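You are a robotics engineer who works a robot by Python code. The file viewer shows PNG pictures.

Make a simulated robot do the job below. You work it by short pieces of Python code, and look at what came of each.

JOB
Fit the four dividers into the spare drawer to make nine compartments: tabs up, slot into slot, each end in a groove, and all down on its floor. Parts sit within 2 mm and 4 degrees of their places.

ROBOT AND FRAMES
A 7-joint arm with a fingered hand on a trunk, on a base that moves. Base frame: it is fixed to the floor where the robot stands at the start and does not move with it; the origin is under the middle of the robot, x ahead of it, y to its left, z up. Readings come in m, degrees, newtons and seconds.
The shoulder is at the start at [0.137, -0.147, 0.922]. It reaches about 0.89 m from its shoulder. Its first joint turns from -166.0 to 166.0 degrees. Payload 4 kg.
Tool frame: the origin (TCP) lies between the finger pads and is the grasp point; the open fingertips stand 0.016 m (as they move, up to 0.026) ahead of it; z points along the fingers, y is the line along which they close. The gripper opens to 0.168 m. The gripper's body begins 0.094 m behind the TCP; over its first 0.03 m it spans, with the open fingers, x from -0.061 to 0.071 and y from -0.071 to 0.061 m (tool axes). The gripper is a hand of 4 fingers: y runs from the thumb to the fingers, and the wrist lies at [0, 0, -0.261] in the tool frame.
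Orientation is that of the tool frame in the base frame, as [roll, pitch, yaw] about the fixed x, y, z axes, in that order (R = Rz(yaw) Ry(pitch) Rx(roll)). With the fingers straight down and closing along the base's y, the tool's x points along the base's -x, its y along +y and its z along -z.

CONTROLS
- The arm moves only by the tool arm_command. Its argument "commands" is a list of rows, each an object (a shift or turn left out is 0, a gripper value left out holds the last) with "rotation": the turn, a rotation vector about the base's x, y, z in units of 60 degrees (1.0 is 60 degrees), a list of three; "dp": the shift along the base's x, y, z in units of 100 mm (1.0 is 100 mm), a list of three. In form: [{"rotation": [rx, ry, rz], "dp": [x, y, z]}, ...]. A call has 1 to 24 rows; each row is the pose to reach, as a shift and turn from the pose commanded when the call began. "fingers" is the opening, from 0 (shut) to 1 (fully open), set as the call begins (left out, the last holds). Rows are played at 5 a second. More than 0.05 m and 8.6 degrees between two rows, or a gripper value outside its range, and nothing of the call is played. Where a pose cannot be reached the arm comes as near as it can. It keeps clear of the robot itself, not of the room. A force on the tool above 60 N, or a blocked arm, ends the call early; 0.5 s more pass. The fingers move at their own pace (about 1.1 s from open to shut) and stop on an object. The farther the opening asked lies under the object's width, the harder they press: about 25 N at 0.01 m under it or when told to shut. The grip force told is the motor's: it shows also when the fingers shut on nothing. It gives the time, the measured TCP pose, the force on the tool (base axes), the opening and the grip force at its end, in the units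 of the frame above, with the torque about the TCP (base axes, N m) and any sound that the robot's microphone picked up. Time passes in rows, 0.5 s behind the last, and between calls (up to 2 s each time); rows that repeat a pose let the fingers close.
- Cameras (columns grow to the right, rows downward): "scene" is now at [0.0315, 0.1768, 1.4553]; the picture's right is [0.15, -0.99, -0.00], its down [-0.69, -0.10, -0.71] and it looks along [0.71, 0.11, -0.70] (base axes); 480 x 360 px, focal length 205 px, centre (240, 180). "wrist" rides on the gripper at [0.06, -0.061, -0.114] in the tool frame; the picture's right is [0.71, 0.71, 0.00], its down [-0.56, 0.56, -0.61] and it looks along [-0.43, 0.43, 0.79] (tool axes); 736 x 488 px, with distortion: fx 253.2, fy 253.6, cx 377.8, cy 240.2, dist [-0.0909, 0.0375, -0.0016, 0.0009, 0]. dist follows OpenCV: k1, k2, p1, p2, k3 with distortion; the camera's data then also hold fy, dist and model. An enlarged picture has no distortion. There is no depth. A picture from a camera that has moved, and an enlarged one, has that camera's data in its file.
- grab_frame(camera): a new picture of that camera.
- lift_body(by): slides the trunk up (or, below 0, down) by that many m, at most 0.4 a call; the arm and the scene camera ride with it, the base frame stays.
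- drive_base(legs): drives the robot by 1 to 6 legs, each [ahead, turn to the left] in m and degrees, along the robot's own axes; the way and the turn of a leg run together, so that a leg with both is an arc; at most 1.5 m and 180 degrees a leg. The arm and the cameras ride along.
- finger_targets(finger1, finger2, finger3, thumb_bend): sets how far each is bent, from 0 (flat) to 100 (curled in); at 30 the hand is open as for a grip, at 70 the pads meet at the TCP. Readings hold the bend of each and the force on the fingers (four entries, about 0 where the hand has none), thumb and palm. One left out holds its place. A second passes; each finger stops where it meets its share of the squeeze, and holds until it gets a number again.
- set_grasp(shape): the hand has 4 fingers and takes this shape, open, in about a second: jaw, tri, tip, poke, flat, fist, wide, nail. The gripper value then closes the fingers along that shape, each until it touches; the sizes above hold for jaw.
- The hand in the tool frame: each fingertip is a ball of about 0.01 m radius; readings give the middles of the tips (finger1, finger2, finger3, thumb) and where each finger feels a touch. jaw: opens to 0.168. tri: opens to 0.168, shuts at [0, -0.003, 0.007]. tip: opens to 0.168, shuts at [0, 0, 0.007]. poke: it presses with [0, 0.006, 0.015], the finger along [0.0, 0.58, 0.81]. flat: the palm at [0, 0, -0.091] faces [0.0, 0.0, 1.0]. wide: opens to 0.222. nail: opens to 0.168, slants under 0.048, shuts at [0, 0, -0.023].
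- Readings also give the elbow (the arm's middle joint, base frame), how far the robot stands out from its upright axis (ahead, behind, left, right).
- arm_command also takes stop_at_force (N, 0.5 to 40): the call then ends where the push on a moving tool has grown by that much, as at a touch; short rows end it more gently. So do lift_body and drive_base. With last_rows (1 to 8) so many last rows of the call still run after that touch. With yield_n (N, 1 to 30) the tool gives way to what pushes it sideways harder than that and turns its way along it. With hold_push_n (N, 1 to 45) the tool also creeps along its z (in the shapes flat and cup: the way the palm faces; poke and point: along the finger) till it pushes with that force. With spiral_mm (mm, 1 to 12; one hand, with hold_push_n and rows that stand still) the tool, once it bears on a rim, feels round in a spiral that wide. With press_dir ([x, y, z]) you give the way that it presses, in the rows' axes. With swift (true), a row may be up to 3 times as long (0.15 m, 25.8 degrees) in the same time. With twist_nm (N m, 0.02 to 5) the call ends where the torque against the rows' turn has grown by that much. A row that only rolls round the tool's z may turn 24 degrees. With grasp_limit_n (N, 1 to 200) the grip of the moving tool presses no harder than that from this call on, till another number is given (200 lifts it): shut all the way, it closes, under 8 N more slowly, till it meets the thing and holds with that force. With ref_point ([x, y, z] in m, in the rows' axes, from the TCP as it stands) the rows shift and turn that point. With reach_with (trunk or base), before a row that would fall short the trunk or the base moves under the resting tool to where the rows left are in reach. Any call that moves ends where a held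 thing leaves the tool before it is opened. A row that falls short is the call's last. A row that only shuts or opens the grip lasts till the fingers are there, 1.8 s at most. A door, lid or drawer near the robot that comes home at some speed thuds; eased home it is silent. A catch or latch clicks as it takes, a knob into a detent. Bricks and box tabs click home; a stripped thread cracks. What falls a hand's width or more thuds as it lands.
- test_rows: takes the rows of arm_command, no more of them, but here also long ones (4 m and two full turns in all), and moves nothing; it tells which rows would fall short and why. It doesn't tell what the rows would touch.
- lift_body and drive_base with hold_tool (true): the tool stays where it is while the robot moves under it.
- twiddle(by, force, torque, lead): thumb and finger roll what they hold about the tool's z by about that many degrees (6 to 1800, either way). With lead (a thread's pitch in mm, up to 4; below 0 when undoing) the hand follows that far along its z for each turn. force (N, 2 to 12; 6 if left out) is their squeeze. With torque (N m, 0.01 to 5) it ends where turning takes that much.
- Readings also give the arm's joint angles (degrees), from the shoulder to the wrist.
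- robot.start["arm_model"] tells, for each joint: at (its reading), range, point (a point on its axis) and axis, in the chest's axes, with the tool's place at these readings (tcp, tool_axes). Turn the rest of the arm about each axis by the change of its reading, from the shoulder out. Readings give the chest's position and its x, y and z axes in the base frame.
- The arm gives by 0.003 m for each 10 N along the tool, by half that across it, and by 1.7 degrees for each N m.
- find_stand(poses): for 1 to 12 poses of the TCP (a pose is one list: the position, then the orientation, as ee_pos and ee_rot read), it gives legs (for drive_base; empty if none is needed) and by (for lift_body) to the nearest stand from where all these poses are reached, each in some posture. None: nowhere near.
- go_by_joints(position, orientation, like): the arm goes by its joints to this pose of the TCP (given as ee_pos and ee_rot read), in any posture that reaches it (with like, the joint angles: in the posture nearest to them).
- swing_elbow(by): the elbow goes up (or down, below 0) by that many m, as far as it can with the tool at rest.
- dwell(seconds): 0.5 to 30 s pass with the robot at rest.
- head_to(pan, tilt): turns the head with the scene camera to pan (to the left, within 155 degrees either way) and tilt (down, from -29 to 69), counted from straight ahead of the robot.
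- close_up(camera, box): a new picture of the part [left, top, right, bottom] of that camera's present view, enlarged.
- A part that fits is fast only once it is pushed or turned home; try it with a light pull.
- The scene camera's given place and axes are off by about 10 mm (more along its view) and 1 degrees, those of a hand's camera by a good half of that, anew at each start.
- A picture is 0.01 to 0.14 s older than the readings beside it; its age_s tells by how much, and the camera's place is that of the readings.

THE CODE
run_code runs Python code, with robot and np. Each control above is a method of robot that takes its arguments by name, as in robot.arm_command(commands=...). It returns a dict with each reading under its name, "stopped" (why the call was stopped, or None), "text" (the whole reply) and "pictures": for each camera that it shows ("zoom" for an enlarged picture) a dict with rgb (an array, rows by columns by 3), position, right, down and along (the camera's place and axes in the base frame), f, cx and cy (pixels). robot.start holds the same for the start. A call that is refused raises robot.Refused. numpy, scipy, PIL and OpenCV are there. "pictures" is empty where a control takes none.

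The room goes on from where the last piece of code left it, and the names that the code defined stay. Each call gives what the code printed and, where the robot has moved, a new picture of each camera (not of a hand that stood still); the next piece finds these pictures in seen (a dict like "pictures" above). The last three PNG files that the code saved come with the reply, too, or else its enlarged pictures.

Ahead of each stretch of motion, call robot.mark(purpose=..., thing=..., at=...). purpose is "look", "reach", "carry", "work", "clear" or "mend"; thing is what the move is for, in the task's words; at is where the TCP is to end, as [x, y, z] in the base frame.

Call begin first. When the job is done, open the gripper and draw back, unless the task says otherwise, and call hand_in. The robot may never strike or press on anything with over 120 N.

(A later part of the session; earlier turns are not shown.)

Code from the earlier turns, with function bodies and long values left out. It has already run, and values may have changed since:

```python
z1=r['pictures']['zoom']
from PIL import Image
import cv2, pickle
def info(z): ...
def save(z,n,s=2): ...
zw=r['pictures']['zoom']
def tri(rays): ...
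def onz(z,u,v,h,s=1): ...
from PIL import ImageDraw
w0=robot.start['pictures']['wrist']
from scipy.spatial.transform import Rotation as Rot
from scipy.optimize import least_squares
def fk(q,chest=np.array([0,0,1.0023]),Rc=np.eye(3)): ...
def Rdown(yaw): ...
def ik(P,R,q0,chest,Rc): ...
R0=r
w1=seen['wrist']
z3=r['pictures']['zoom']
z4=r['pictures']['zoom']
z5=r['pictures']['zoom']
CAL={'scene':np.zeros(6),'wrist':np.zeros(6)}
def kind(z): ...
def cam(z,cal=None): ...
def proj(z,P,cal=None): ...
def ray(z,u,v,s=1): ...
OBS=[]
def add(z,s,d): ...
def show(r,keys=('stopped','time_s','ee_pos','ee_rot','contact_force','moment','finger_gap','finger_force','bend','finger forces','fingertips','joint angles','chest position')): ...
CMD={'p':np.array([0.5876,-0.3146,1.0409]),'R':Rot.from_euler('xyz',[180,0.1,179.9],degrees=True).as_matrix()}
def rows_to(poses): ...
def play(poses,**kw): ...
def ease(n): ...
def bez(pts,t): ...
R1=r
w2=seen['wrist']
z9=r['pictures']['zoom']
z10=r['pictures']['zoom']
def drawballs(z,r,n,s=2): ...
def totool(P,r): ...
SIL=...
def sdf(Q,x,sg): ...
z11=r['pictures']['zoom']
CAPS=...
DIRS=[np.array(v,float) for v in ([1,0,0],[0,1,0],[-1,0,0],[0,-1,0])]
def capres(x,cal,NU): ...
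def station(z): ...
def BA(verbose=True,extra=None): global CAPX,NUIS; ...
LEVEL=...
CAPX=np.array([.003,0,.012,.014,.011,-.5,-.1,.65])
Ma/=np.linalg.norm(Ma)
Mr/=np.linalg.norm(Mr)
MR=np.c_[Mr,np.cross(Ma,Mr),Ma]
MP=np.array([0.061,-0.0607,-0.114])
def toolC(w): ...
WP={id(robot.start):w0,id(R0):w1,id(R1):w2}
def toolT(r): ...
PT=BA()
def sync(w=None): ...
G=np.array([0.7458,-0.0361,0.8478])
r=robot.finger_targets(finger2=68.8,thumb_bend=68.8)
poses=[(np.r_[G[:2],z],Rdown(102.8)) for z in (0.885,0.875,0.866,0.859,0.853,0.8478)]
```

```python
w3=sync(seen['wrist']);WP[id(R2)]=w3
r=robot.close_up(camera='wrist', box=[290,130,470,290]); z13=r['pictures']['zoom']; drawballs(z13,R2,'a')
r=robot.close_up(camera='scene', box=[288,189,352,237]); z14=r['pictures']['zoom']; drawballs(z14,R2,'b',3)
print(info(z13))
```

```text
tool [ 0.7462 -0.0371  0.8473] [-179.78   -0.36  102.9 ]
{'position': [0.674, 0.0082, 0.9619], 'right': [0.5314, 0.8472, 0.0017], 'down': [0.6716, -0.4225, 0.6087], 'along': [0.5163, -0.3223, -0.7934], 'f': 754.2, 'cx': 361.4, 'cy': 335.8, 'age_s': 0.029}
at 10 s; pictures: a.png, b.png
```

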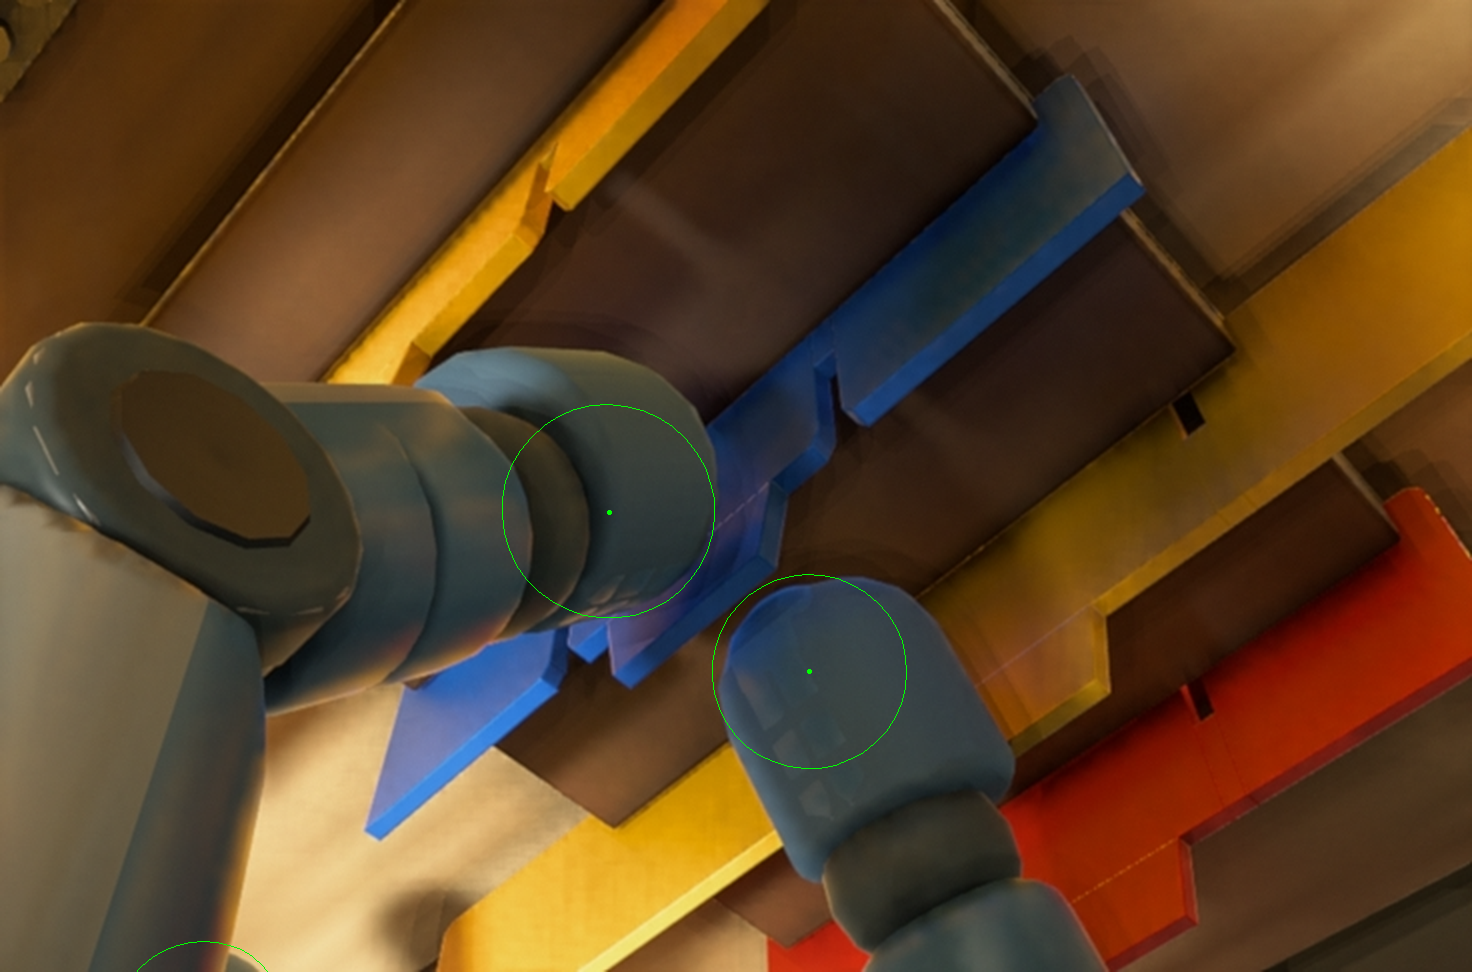

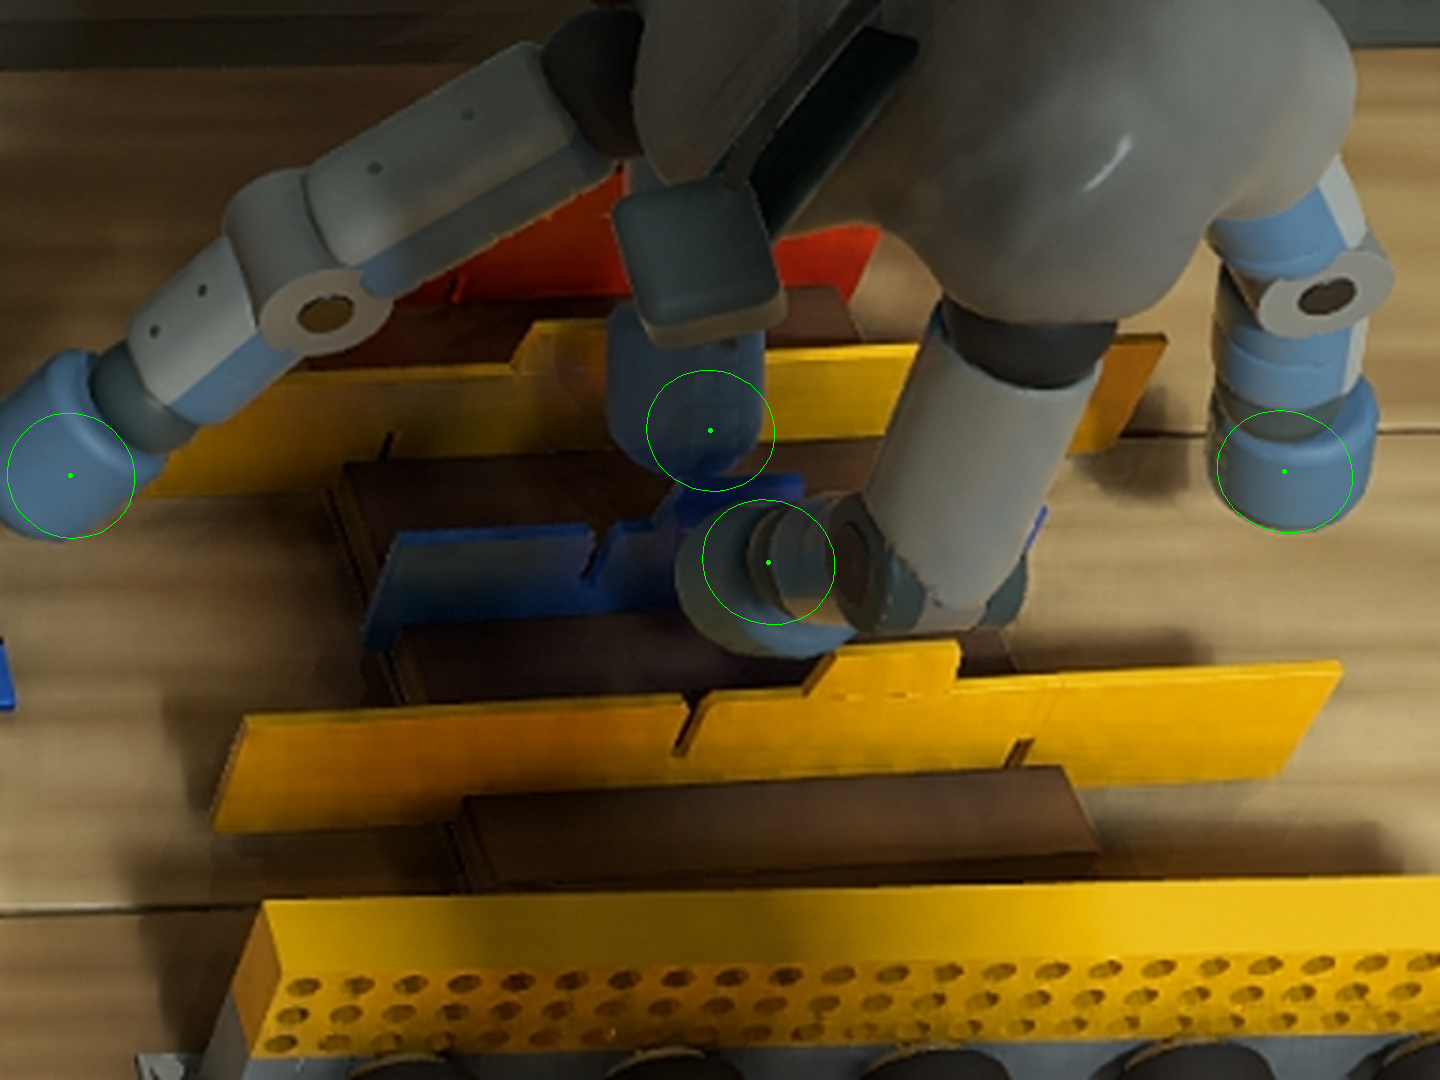

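```python
r=robot.finger_targets(finger2=73,thumb_bend=73); print(r['text']); R3=r
w4=sync();WP[id(R3)]=w4
r=robot.close_up(camera='wrist', box=[290,130,470,290]); z15=r['pictures']['zoom']; save(z15,'a')
```

```text
time_s: 10.9
ee_pos: [0.7467, -0.037, 0.8477]
ee_rot: [-179.7, -0.3, 102.8]
contact_force: [-0.5, 0.6, -0.2]
mean force: [-0.44, -0.13, 0.23]
moment: [0.02, -0.02, -0.02]
finger_gap: 0.0996
finger_force: 11.9
shape: fingers
bend: [14.0, 69.0, 30.0, 72.0]
finger forces: [0.1, 12.1, 0.0, 0.1, 12.2, 0.1]
fingertips: [[0.1136, 0.0005, -0.0053], [0.0002, 0.0114, 0.0057], [-0.0925, -0.0002, 0.0073], [0.0001, -0.004, 0.0039]]
touch: [-, [0.0007, 0.0049, 0.0052], -, [0.0, 0.003, 0.0043]]
joint angles: [24.0, -28.9, 12.0, 114.6, -0.6, 53.6, -7.6]
elbow: [0.4986, -0.0604, 1.2533]
trunk travel left (down, up): [-0.485, 0.105]
robot x, y, heading: [0.1985, 0.0021, 0.1]
stands out: [0.614, 0.255, 0.267, 0.267]
chest position: [0.1981, -0.0003, 1.0022]
chest axes: [[1.0, 0.0, 0.0], [0.0, 1.0, 0.0], [0.0, 0.0, 1.0]]
head pan, tilt: [8.6, 44.5]
tool [ 0.7459 -0.0372  0.8473] [-179.78   -0.36  102.9 ]
at 11 s; pictures: scene, wrist, a.png
```

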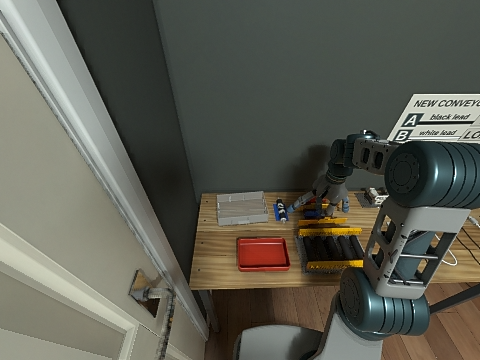

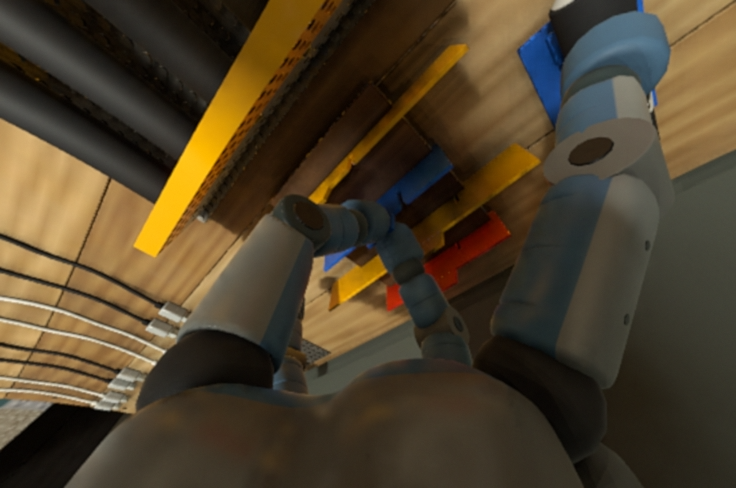

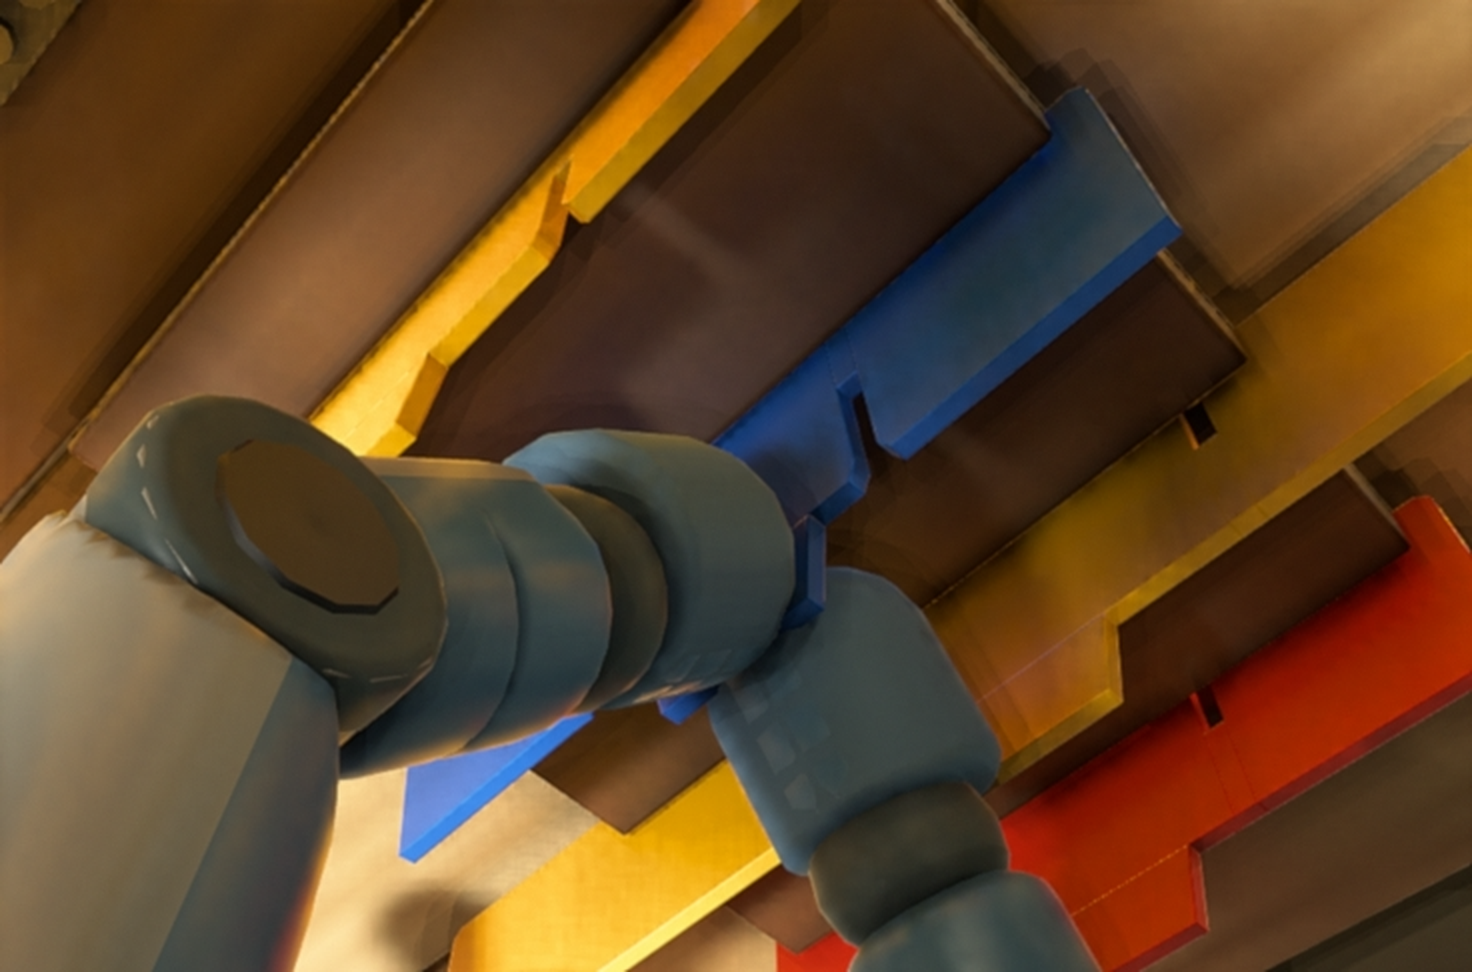

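```python
r=robot.finger_targets(thumb_bend=71.2); print(r['text']); R4=r
w5=sync();WP[id(R4)]=w5
r=robot.close_up(camera='wrist', box=[290,130,470,290]); z16=r['pictures']['zoom']; save(z16,'a')
```

```text
time_s: 12.2
ee_pos: [0.7468, -0.037, 0.8478]
ee_rot: [-179.7, -0.3, 102.8]
contact_force: [-0.8, -0.3, 0.6]
mean force: [-0.27, -0.18, 0.0]
moment: [0.0, -0.01, -0.01]
finger_gap: 0.0997
finger_force: 6.5
shape: fingers
bend: [14.0, 71.0, 30.0, 70.0]
finger forces: [0.0, 6.5, 0.1, 0.0, 6.7, 0.0]
fingertips: [[0.1136, 0.0005, -0.0053], [0.0003, 0.007, 0.0055], [-0.0925, -0.0002, 0.0073], [0.0002, -0.0087, 0.0071]]
touch: [-, [0.0011, 0.0004, 0.005], -, [-0.0002, -0.0012, 0.006]]
joint angles: [24.0, -28.9, 12.0, 114.6, -0.6, 53.7, -7.6]
elbow: [0.4986, -0.0604, 1.2533]
trunk travel left (down, up): [-0.485, 0.105]
robot x, y, heading: [0.1985, 0.0021, 0.1]
stands out: [0.612, 0.255, 0.267, 0.267]
chest position: [0.1982, -0.0003, 1.0022]
chest axes: [[1.0, 0.0, 0.0], [0.0, 1.0, 0.0], [0.0, 0.0, 1.0]]
head pan, tilt: [8.6, 44.5]
tool [ 0.746  -0.0372  0.8474] [-179.77   -0.36  102.89]
at 12 s; pictures: scene, wrist, a.png
```

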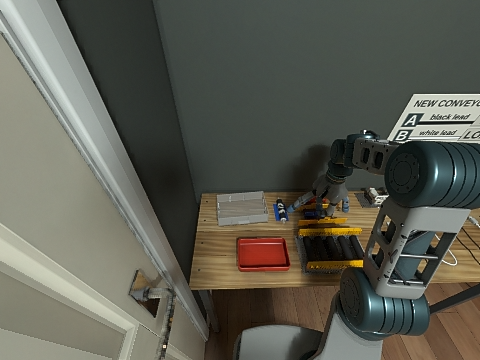

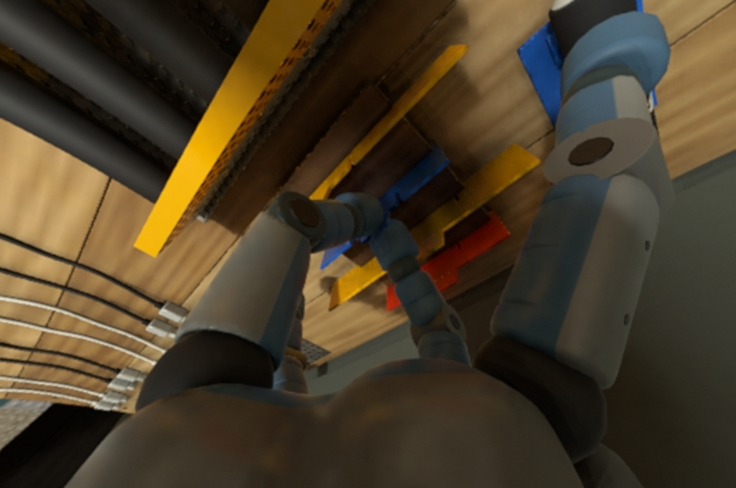

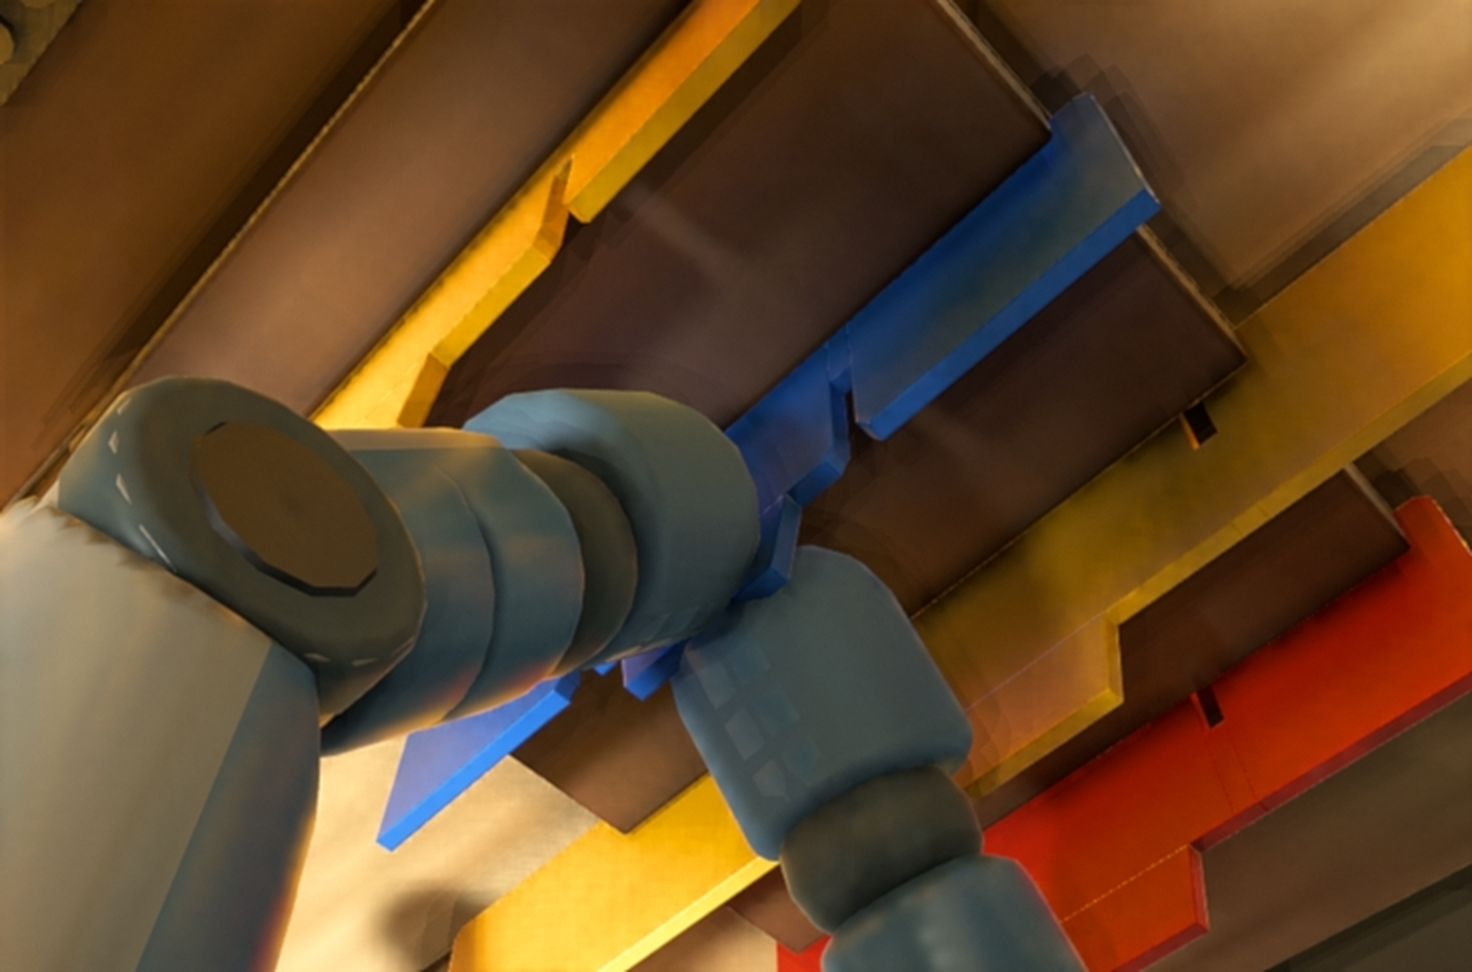

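```python
ZT=0.8005
def fitdrawer():
    obs=[(z3,[('tBL',106,245),('tBR',1150,161),('tFR',1289,691),('bFL',149,948),('bFR',1262,847)]),(z1,[('tBL',171,323),('tBR',1117,259),('bFL',224,911),('bFR',1223,833),('tFR',1248,663)])]
    def f(x):
        cx,cy,a,L,W,H=x;e1=np.array([np.cos(a),np.sin(a),0]);e2=np.array([-np.sin(a),np.cos(a),0]);out=[]
        for z,l in obs:
            for n,u,v in l:
                P=np.array([cx,cy,ZT+(H if n[0]=='t' else 0)])+e1*W/2*(1 if n[1]=='B' else -1)+e2*L/2*(1 if n[2]=='L' else -1)
                out+=list(proj(z,P)[0]*3-(u,v))
        return out
    s=least_squares(f,[.727,.255,.27,.186,.117,.04],x_scale=.001);print(s.x,np.degrees(s.x[2]),np.round(s.fun,1));return s.x
DX=fitdrawer()
def dloc(P): 
    a=DX[2];P=np.array(P);return np.array([(P[:2]-DX[:2])@[np.cos(a),np.sin(a)],(P[:2]-DX[:2])@[-np.sin(a),np.cos(a)],P[2]-ZT])
def dglob(x,y,z):
    a=DX[2];return np.array([DX[0]+x*np.cos(a)-y*np.sin(a),DX[1]+x*np.sin(a)+y*np.cos(a),ZT+z])
def onplane(z,u,v,s,P0,n):
    o,d=ray(z,u,v,s);return o+d*((np.array(P0)-o)@n)/(d@n)
e1=dglob(1,0,0)-dglob(0,0,0);e2=dglob(0,1,0)-dglob(0,0,0)
for uv in [(381,272),(419,270),(706,246),(743,245),(1120,323)]: print('back',dloc(onplane(z3,*uv,3,dglob(DX[4]/2-.003,0,0),e1)))
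for uv in [(392,401),(420,399),(710,375),(737,373),(1120,323)]: print('floor',dloc(onz(z3,*uv,ZT+.003,3)))
for uv in [(1157,347),(1164,375),(1204,527),(1211,556),(145,432),(148,461),(154,619),(157,649)]: print('side',dloc(onz(z3,*uv,ZT+.036,3)))
print(dloc(onz(z3,1267,675,ZT+DX[5],3)))
# divider outlines in their own planes
for nm,zz,s,A,B,pts in [('blue',z13,2,PT['bTL'],PT['bTR'],[(1127,175),(852,412),(838,390),(830,352),(812,370),(818,425),(807,452),(771,482),(758,556),(614,675),(606,624),(575,645),(545,678),(366,827),(1072,75),(1056,78)]),
   ('y1',z4,3,PT['aTL'],PT['aTR'],[(137,388),(1170,345),(388,434),(404,433),(731,360),(761,358),(722,419),(735,418),(511,372),(657,366),(538,327),(656,323)]),
   ('y2',z4,3,PT['cTL'],PT['cTR'],[(247,725),(1343,672),(684,704),(716,701),(674,756),(688,755),(1018,742),(1033,741),(804,698),(958,692)]),
   ('red',z4,3,PT['rTL'],PT['rTR'],[(284,224),(895,200),(454,277),(469,277),(674,266),(690,265)])]:
    e=(A-B);e[2]=0;e/=np.linalg.norm(e);n=np.cross(e,[0,0,1]);c=(A+B)/2
    print(nm,[(round(float((p-c)@e)*1000,1),round(float(p[2]-0.8047)*1000,1)) for p in [onplane(zz,u,v,s,c,n) for u,v in pts]])
```

```text
[0.7264 0.2557 0.2742 0.1858 0.1165 0.0431] 15.709282223788122 [ 1.1  0.8 -0.7  0.7 -1.7  0.  -0.8  1.3 -0.9 -1.2  0.6 -0.7  1.  -1.4 -0.7 -0.2  0.8 -0.4  1.7  0.6]
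back [0.0552 0.0453 0.0337]
back [0.0552 0.0385 0.0334]
back [ 0.0552 -0.0128  0.0336]
back [ 0.0552 -0.0195  0.0331]
back [ 0.0552 -0.0901  0.003 ]
floor [0.0512 0.0446 0.003 ]
floor [0.0511 0.0396 0.003 ]
floor [ 0.051  -0.0135  0.003 ]
floor [ 0.0509 -0.0184  0.003 ]
floor [ 0.0552 -0.0901  0.003 ]
side [ 0.0213 -0.0877  0.036 ]
side [ 0.0149 -0.0877  0.036 ]
side [-0.0185 -0.088   0.036 ]
side [-0.0247 -0.0879  0.036 ]
side [0.0213 0.0881 0.036 ]
side [0.0149 0.0878 0.036 ]
side [-0.0186  0.088   0.036 ]
side [-0.0248  0.0877  0.036 ]
[-0.0548 -0.0903  0.0431]
blue [(51.9, 26.2), (19.2, 26.3), (17.9, 19.8), (17.5, 10.5), (14.8, 10.9), (14.9, 23.2), (13.2, 26.5), (8.3, 26.3), (6.2, 37.6), (-14.2, 37.4), (-16.4, 26.4), (-21.6, 25.2), (-26.4, 26.7), (-59.6, 25.7), (52.3, -2.4), (50.8, -5.0)]
y1 [(89.8, 29.2), (-90.2, 27.9), (42.9, 13.2), (40.1, 13.2), (-12.9, 29.4), (-18.1, 29.5), (-15.9, 13.0), (-18.2, 13.1), (25.1, 28.8), (-0.3, 28.6), (23.4, 40.7), (3.1, 40.4)]
y2 [(89.6, 29.3), (-89.7, 28.4), (18.6, 28.9), (13.5, 29.3), (16.3, 14.2), (14.0, 14.3), (-41.1, 13.1), (-43.6, 13.2), (-0.9, 28.8), (-26.3, 28.3)]
red [(54.8, 29.2), (-54.7, 28.5), (20.6, 12.5), (17.8, 12.3), (-19.3, 12.9), (-22.2, 13.0)]
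at 12 s; pictures: none, as the robot has not moved
```

```python
print('table back edge',onz(z3,0,210,ZT,3),onz(z3,1440,190,ZT,3),onz(z4,1440,50,ZT,3))
YD=np.degrees(DX[2])
start=CMD['p'].copy(); H1=dglob(0,0.042,0.095)
poses=[(start+[0,0,dz],Rdown(102.85)) for dz in (0.004,0.012,0.025,0.042)]
A=start+[0,0,0.042]
for t in ease(15):
    poses.append((bez([A,A+[0,0.0,0.04],H1+[-0.005,-0.03,0.03],H1],t),Rdown(102.85+(180+YD-102.85)*np.clip((t-0.04)/0.94,0,1))))
poses.append(poses[-1])
print(np.array([p for p,R in poses]))
print(robot.test_rows(commands=rows_to(poses))['text'])
robot.mark(purpose='carry', thing='blue divider', at=dglob(0,0.042,0.046).tolist())
r=play(poses); show(r); R5=r
w6=sync();WP[id(R5)]=w6
```

```text
table back edge [0.7996 0.3957 0.8005] [0.8499 0.1267 0.8005] [ 0.9113 -0.1967  0.8005]
[[ 0.746  -0.0372  0.8514]
 [ 0.746  -0.0372  0.8594]
 [ 0.746  -0.0372  0.8724]
 [ 0.746  -0.0372  0.8894]
 [ 0.7458 -0.0358  0.8939]
 [ 0.7451 -0.0301  0.8992]
 [ 0.7437 -0.0182  0.9046]
 [ 0.7415  0.001   0.9097]
 [ 0.7385  0.0277  0.9138]
 [ 0.7348  0.0608  0.9168]
 [ 0.7307  0.0985  0.9184]
 [ 0.7265  0.1381  0.9186]
 [ 0.7226  0.177   0.9173]
 [ 0.7193  0.2125  0.9148]
 [ 0.7169  0.2424  0.9114]
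 [ 0.7153  0.2656  0.9073]
 [ 0.7146  0.2816  0.903 ]
 [ 0.7146  0.2913  0.8989]
 [ 0.715   0.2962  0.8955]
 [ 0.715   0.2962  0.8955]]
every row is in reach
fingertips at the last pose, as now bent (base frame): [[0.607, 0.266, 0.901], [0.715, 0.303, 0.891], [0.806, 0.321, 0.89], [0.719, 0.289, 0.889]]
stopped stopped in row 16: the held thing left the tool; the commanded pose is now the measured one
time_s 15.8
ee_pos [0.7185, 0.2222, 0.9147]
ee_rot [-179.6, -0.2, 170.0]
contact_force [-0.1, 1.4, -0.2]
moment [-0.1, -0.02, -0.03]
finger_gap 0.0996
finger_force 0.1
bend [14.0, 71.0, 30.0, 71.0]
finger forces [0.0, 0.0, 0.0, 0.0, 0.0, 0.0]
fingertips [[0.1136, 0.0005, -0.0053], [0.0003, 0.007, 0.0055], [-0.0925, -0.0002, 0.0073], [-0.0002, -0.0082, 0.0054]]
joint angles [5.6, -44.5, 14.7, 96.6, 0.2, 69.1, -41.3]
chest position [0.1973, 0.0014, 1.0025]
EXTRA ["joints allow a turn about the tool's z of: [230.0, -130.0]", 'stopped in row 16: the held thing left the tool; the commanded pose is now the measured one']
tool [0.7189 0.2221 0.9138] [-179.67   -0.23  169.98]
at 16 s; pictures: scene, wrist
```

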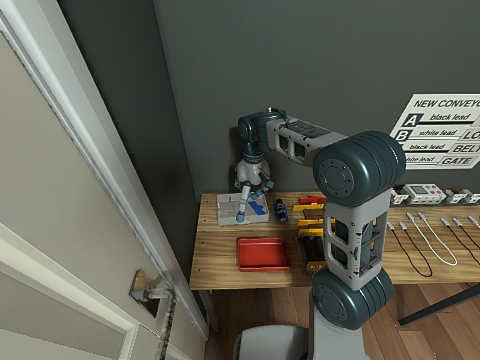

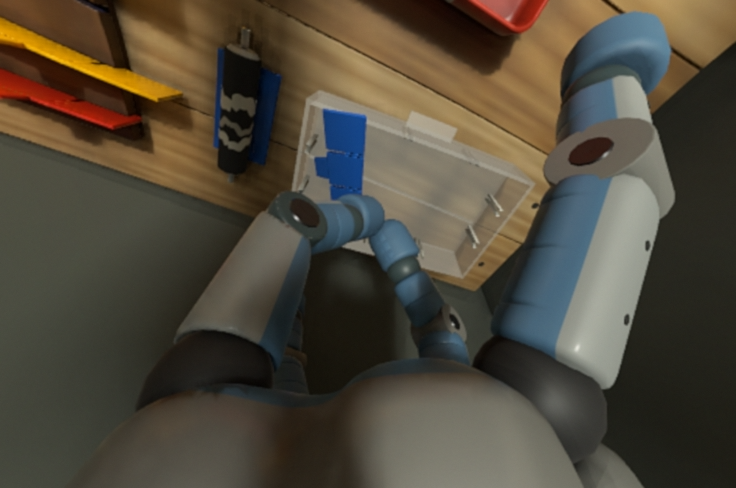

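```python
print(R5['text'])
r=robot.close_up(camera='wrist', box=[280,80,440,240]); z17=r['pictures']['zoom']; save(z17,'a')
r=robot.close_up(camera='scene', box=[212,184,276,232]); z18=r['pictures']['zoom']; save(z18,'b',3)
r=robot.close_up(camera='wrist', box=[280,80,550,290]); z19=r['pictures']['zoom']; save(z19,'c')
```

```text
time_s: 15.8
ee_pos: [0.7185, 0.2222, 0.9147]
ee_rot: [-179.6, -0.2, 170.0]
contact_force: [-0.1, 1.4, -0.2]
moment: [-0.1, -0.02, -0.03]
finger_gap: 0.0996
finger_force: 0.1
shape: fingers
bend: [14.0, 71.0, 30.0, 71.0]
finger forces: [0.0, 0.0, 0.0, 0.0, 0.0, 0.0]
fingertips: [[0.1136, 0.0005, -0.0053], [0.0003, 0.007, 0.0055], [-0.0925, -0.0002, 0.0073], [-0.0002, -0.0082, 0.0054]]
joint angles: [5.6, -44.5, 14.7, 96.6, 0.2, 69.1, -41.3]
elbow: [0.5001, 0.045, 1.2464]
joints allow a turn about the tool's z of: [230.0, -130.0]
trunk travel left (down, up): [-0.486, 0.104]
robot x, y, heading: [0.1985, 0.0021, 0.1]
stands out: [0.626, 0.255, 0.284, 0.267]
chest position: [0.1973, 0.0014, 1.0025]
chest axes: [[1.0, -0.0002, -0.0001], [0.0002, 1.0, -0.0011], [0.0001, 0.0011, 1.0]]
head pan, tilt: [8.6, 44.5]
stopped in row 16: the held thing left the tool; the commanded pose is now the measured one
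at 16 s; pictures: a.png, b.png, c.png
```

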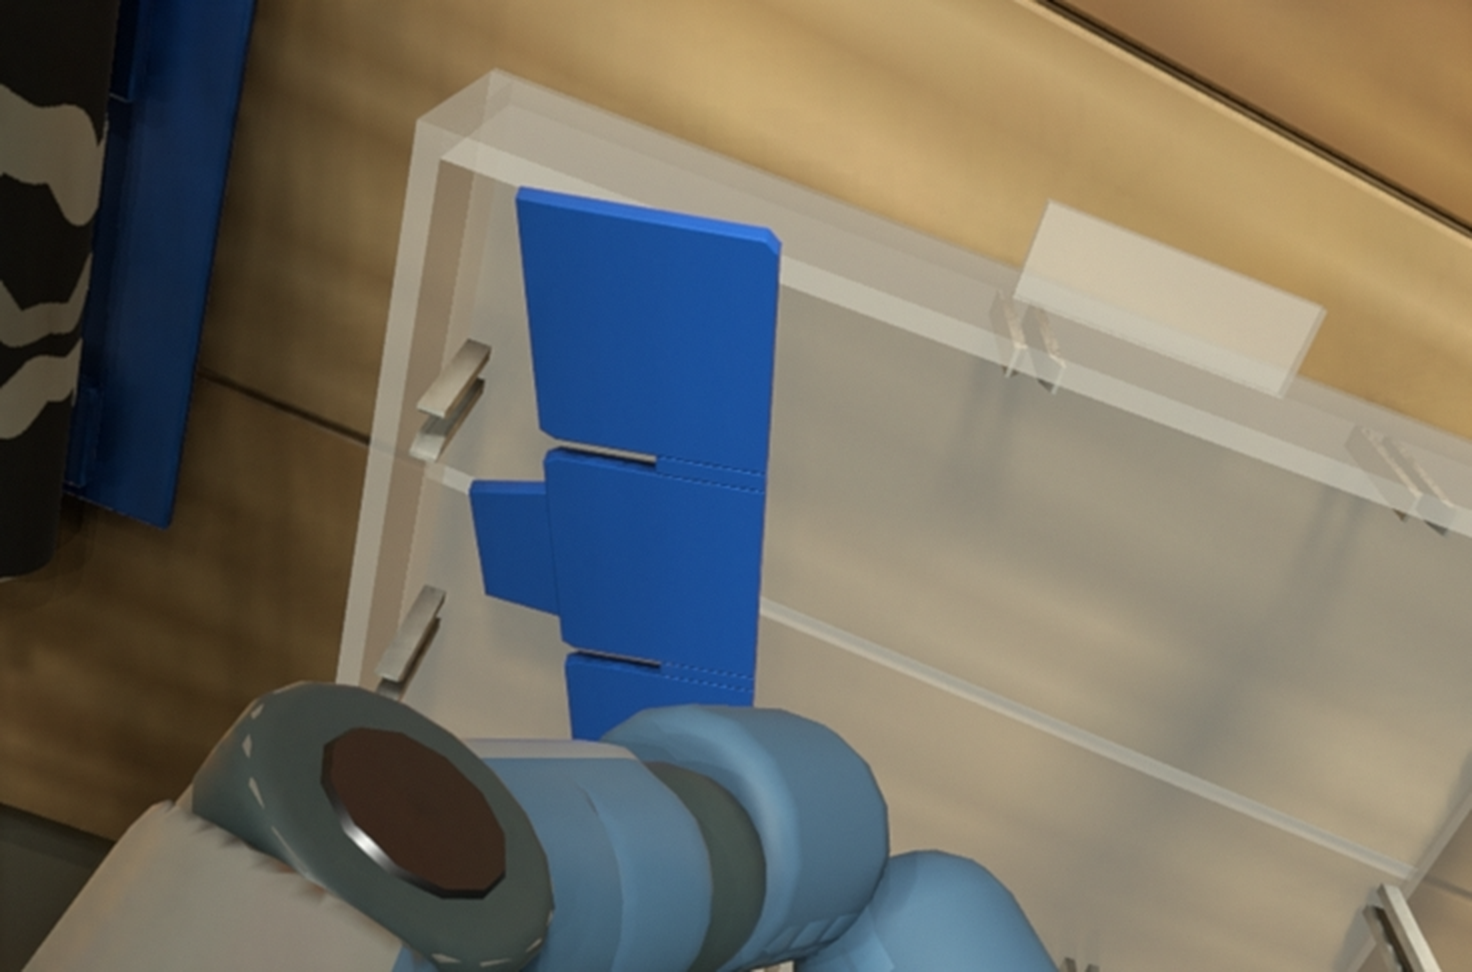

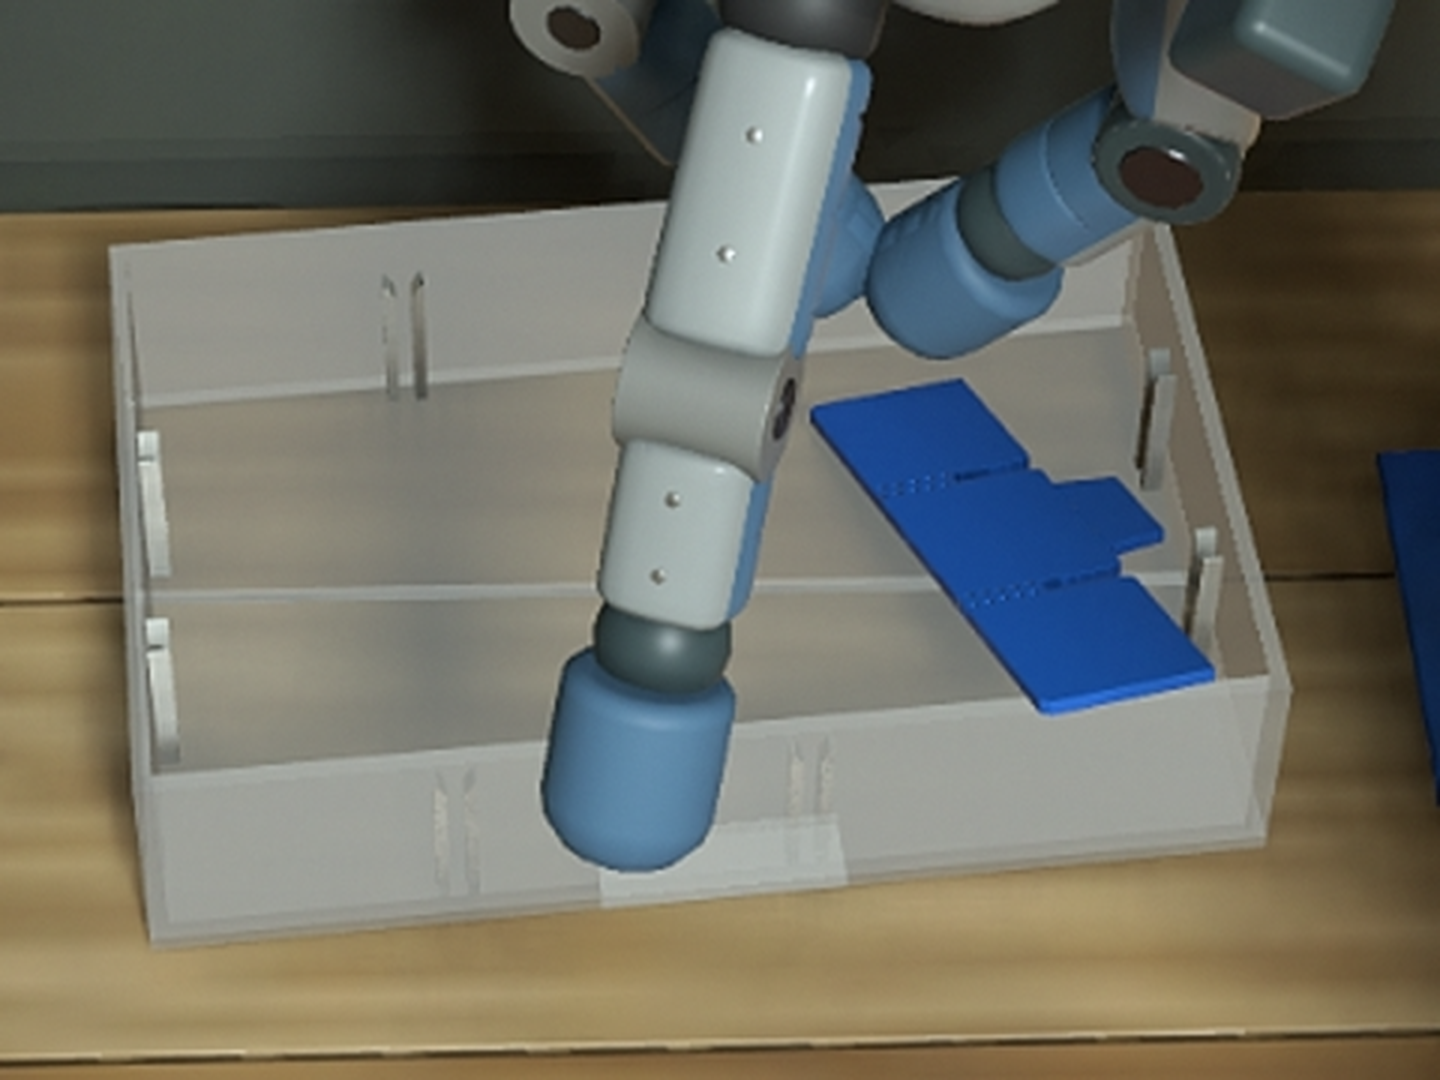

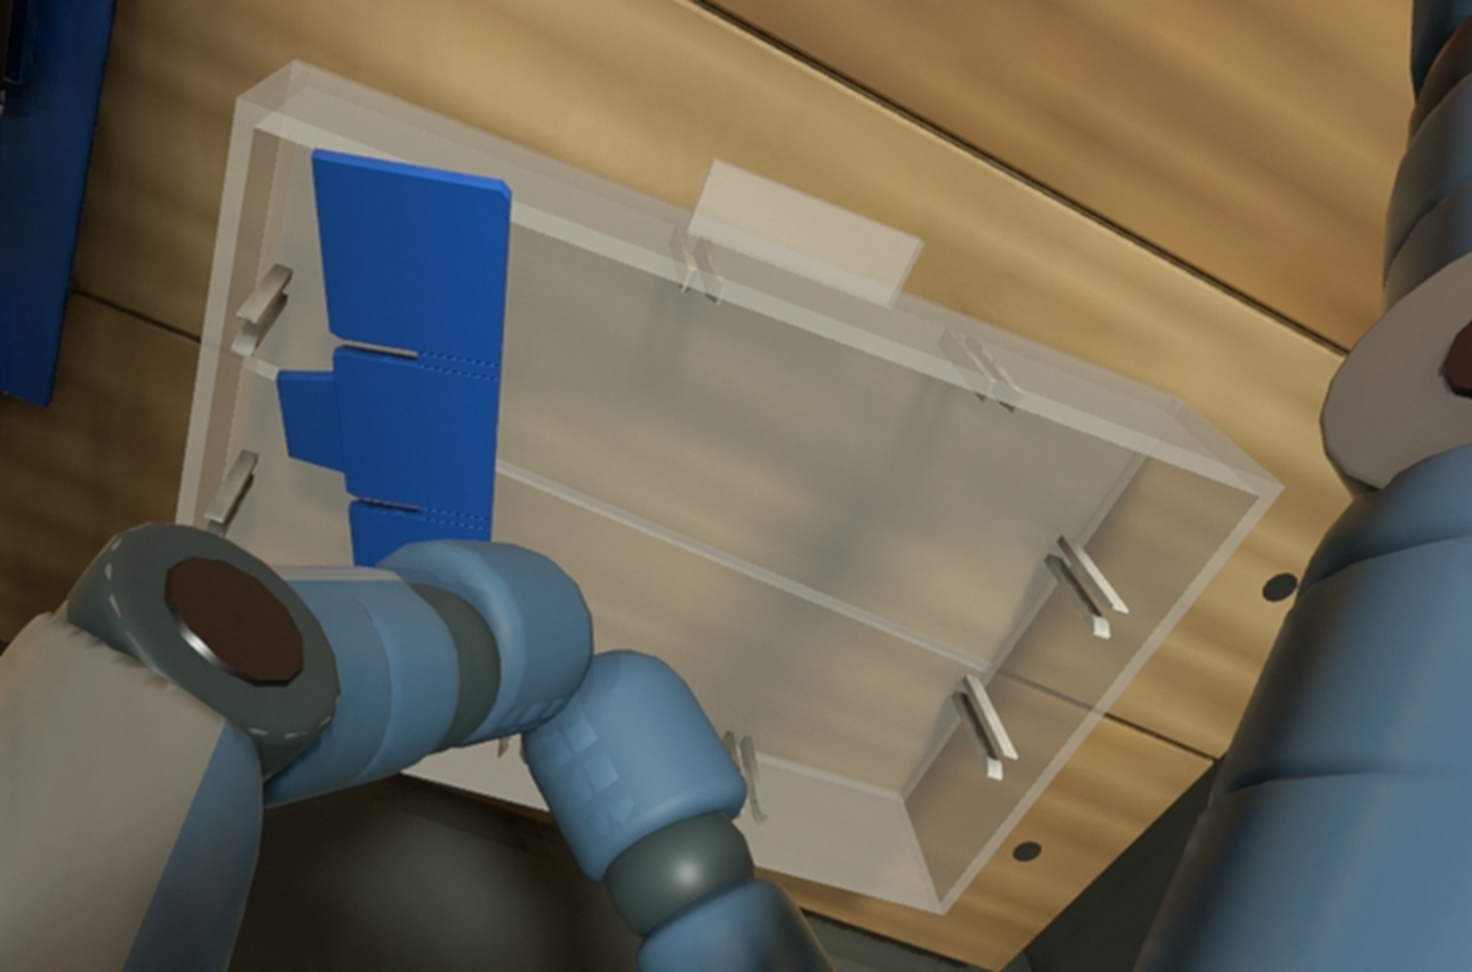

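```python
from scipy.ndimage import map_coordinates, gaussian_filter
SH=dict(Ls=.109,Ll=.179,H=.029,Ht=.040,tb=.0125,tt=.010,t=.0024,cs=.0015,cw=.0025,sw=.0014,sd=.0145,ms=.0014,mw=.003,ss=.020,sa=.042,sb=-.016,ty=.013)
def outline(k,S=None):
    S=S or SH
    L=(S['Ll'] if k=='y' else S['Ls'])/2;H=S['H']
    top={'b':[S['ss'],-S['ss']],'r':[],'y':[S['sb']]}[k];bot={'b':[],'r':[-S['ss'],S['ss']],'y':[S['sa']]}[k];tc=S['ty'] if k=='y' else 0
    P=[(-L,S['cw']),(-L+S['cs'],0)]
    for c in bot: P+=[(c-S['sw']-S['ms'],0),(c-S['sw'],S['mw']),(c-S['sw'],H-S['sd']),(c+S['sw'],H-S['sd']),(c+S['sw'],S['mw']),(c+S['sw']+S['ms'],0)]
    P+=[(L-S['cs'],0),(L,S['cw']),(L,H)]
    for c,kk in sorted([(c,'s') for c in top]+[(tc,'t')],reverse=True):
        if kk=='s': P+=[(c+S['sw']+S['ms'],H),(c+S['sw'],H-S['mw']),(c+S['sw'],S['sd']),(c-S['sw'],S['sd']),(c-S['sw'],H-S['mw']),(c-S['sw']-S['ms'],H)]
        else: P+=[(c+S['tb'],H),(c+S['tt'],S['Ht']),(c-S['tt'],S['Ht']),(c-S['tb'],H)]
    return np.array(P+[(-L,H)])
# divider frame: x along its length, y its normal, z up; origin at the middle of the bottom edge
def poseT(x): return np.array(x[:3]),Rot.from_rotvec(x[3:6]).as_matrix()
def divedges(k,x,S=None):
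    S=S or SH;P=outline(k,S);p,R=poseT(x);E=[]
    for i in range(len(P)):
        a,b=P[i],P[(i+1)%len(P)];d=b-a;n=np.array([d[1],0,-d[0]])/np.linalg.norm(d)
        for sg in (1,-1):
            E.append((p+R@[a[0],sg*S['t']/2,a[1]],p+R@[b[0],sg*S['t']/2,b[1]],R@n,R@[0,sg,0]))
    return E
def vis(E,z,sil=False):
    o,_=cam(z);out=[]
    for i,(a,b,n1,n2) in enumerate(E):
        v=o-(a+b)/2;f1,f2=v@n1>0,v@n2>0
        if (f1!=f2) or (f1 and f2 and not sil): out.append(i)
    return out
def overlay(z,segs,n,s=2,pts=None,crop=None):
    im=Image.fromarray(z['rgb']); im=im.resize((im.width*s,im.height*s),Image.LANCZOS); d=ImageDraw.Draw(im)
    for sg in segs:
        uv=proj(z,np.linspace(sg[0],sg[1],6))*s; d.line([tuple(x) for x in uv],fill=sg[2] if len(sg)==3 else 'lime')
    if pts is not None:
        for u,v in pts: d.ellipse([u*s-1.5,v*s-1.5,u*s+1.5,v*s+1.5],fill='red')
    if crop: im=im.crop(crop)
    im.save(n+'.png')
def fitpts(k,obs,x0):
    def f(x):
        p,R=poseT(x);return np.concatenate([(proj(z,p+R@np.array(q))[0]*s-uv) for z,s,q,uv in obs])
    s=least_squares(f,x0,x_scale=[.001]*3+[.02]*3);print('pts',np.round(s.fun,1));return s.x
h=SH['t']/2
R_0=np.c_[[-.8,-.45,.36],np.cross([.45,-.88,0],[-.8,-.45,.36]),[.45,-.88,0]];U,_,V=np.linalg.svd(R_0);R_0=U@V;print(R_0[:,1])
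sg=1 if R_0[2,1]>0 else -1
ob=[(z17,2,(.0545,sg*h,.029),(517,200)),(z17,2,(.0545,sg*h,.0025),(766,243)),(z17,2,(.01,sg*h,.04),(471,492)),(z17,2,(-.01,sg*h,.04),(486,596)),(z17,2,(-.0125,sg*h,.029),(557,614)),
    (z18,3,(-.0545,sg*h,.029),(962,379)),(z18,3,(-.053,sg*h,0),(811,410)),(z18,3,(.0545,sg*h,.029),(1214,667)),(z18,3,(-.01,sg*h,.04),(1116,477)),(z18,3,(.01,sg*h,.04),(1163,531))]
XB=fitpts('b',ob,np.r_[.72,.21,.825,Rot.from_matrix(R_0).as_rotvec()])
p,R=poseT(XB);print(R)
for s_,w_ in outline('b'): print(round(s_,4),round(w_,4),dloc(p+R@[s_,0,w_]))
E=divedges('b',XB)
overlay(z17,[E[i][:2] for i in vis(E,z17)],'a');overlay(z18,[E[i][:2] for i in vis(E,z18)],'b',3)
```

```text
[-0.3253 -0.1664 -0.9309]
pts [ 5.8 -0.4 -6.9 -1.5  3.   0.7  4.6  0.8  8.1  7.3  3.7  1.5  7.5  0.6  2.1 -0.9  3.2  0.9  3.1 -1.4]
[[-0.8105 -0.3833  0.4429]
 [-0.4406 -0.0992 -0.8922]
 [ 0.3859 -0.9183 -0.0884]]
-0.0545 0.0025 [ 0.038  -0.0326  0.0058]
-0.053 0.0 [ 0.0362 -0.0305  0.0066]
0.053 0.0 [-0.0591 -0.0521  0.0475]
0.0545 0.0025 [-0.06   -0.0549  0.0479]
0.0545 0.029 [-0.0551 -0.0808  0.0455]
0.0228 0.029 [-0.0266 -0.0744  0.0333]
0.0214 0.026 [-0.0259 -0.0711  0.033 ]
0.0214 0.0145 [-0.028  -0.0599  0.034 ]
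0.0186 0.0145 [-0.0255 -0.0593  0.033 ]
0.0186 0.026 [-0.0234 -0.0706  0.0319]
0.0172 0.029 [-0.0216 -0.0732  0.0311]
0.0125 0.029 [-0.0173 -0.0722  0.0293]
0.01 0.04 [-0.0131 -0.0825  0.0274]
-0.01 0.04 [ 0.0049 -0.0784  0.0197]
-0.0125 0.029 [ 0.0051 -0.0671  0.0197]
-0.0172 0.029 [ 0.0094 -0.0662  0.0179]
-0.0186 0.026 [ 0.0101 -0.0629  0.0176]
-0.0186 0.0145 [ 0.008  -0.0517  0.0186]
-0.0214 0.0145 [ 0.0105 -0.0511  0.0175]
-0.0214 0.026 [ 0.0126 -0.0624  0.0165]
-0.0228 0.029 [ 0.0144 -0.065   0.0157]
-0.0545 0.029 [ 0.0429 -0.0585  0.0035]
at 16 s; pictures: a.png, b.png
```

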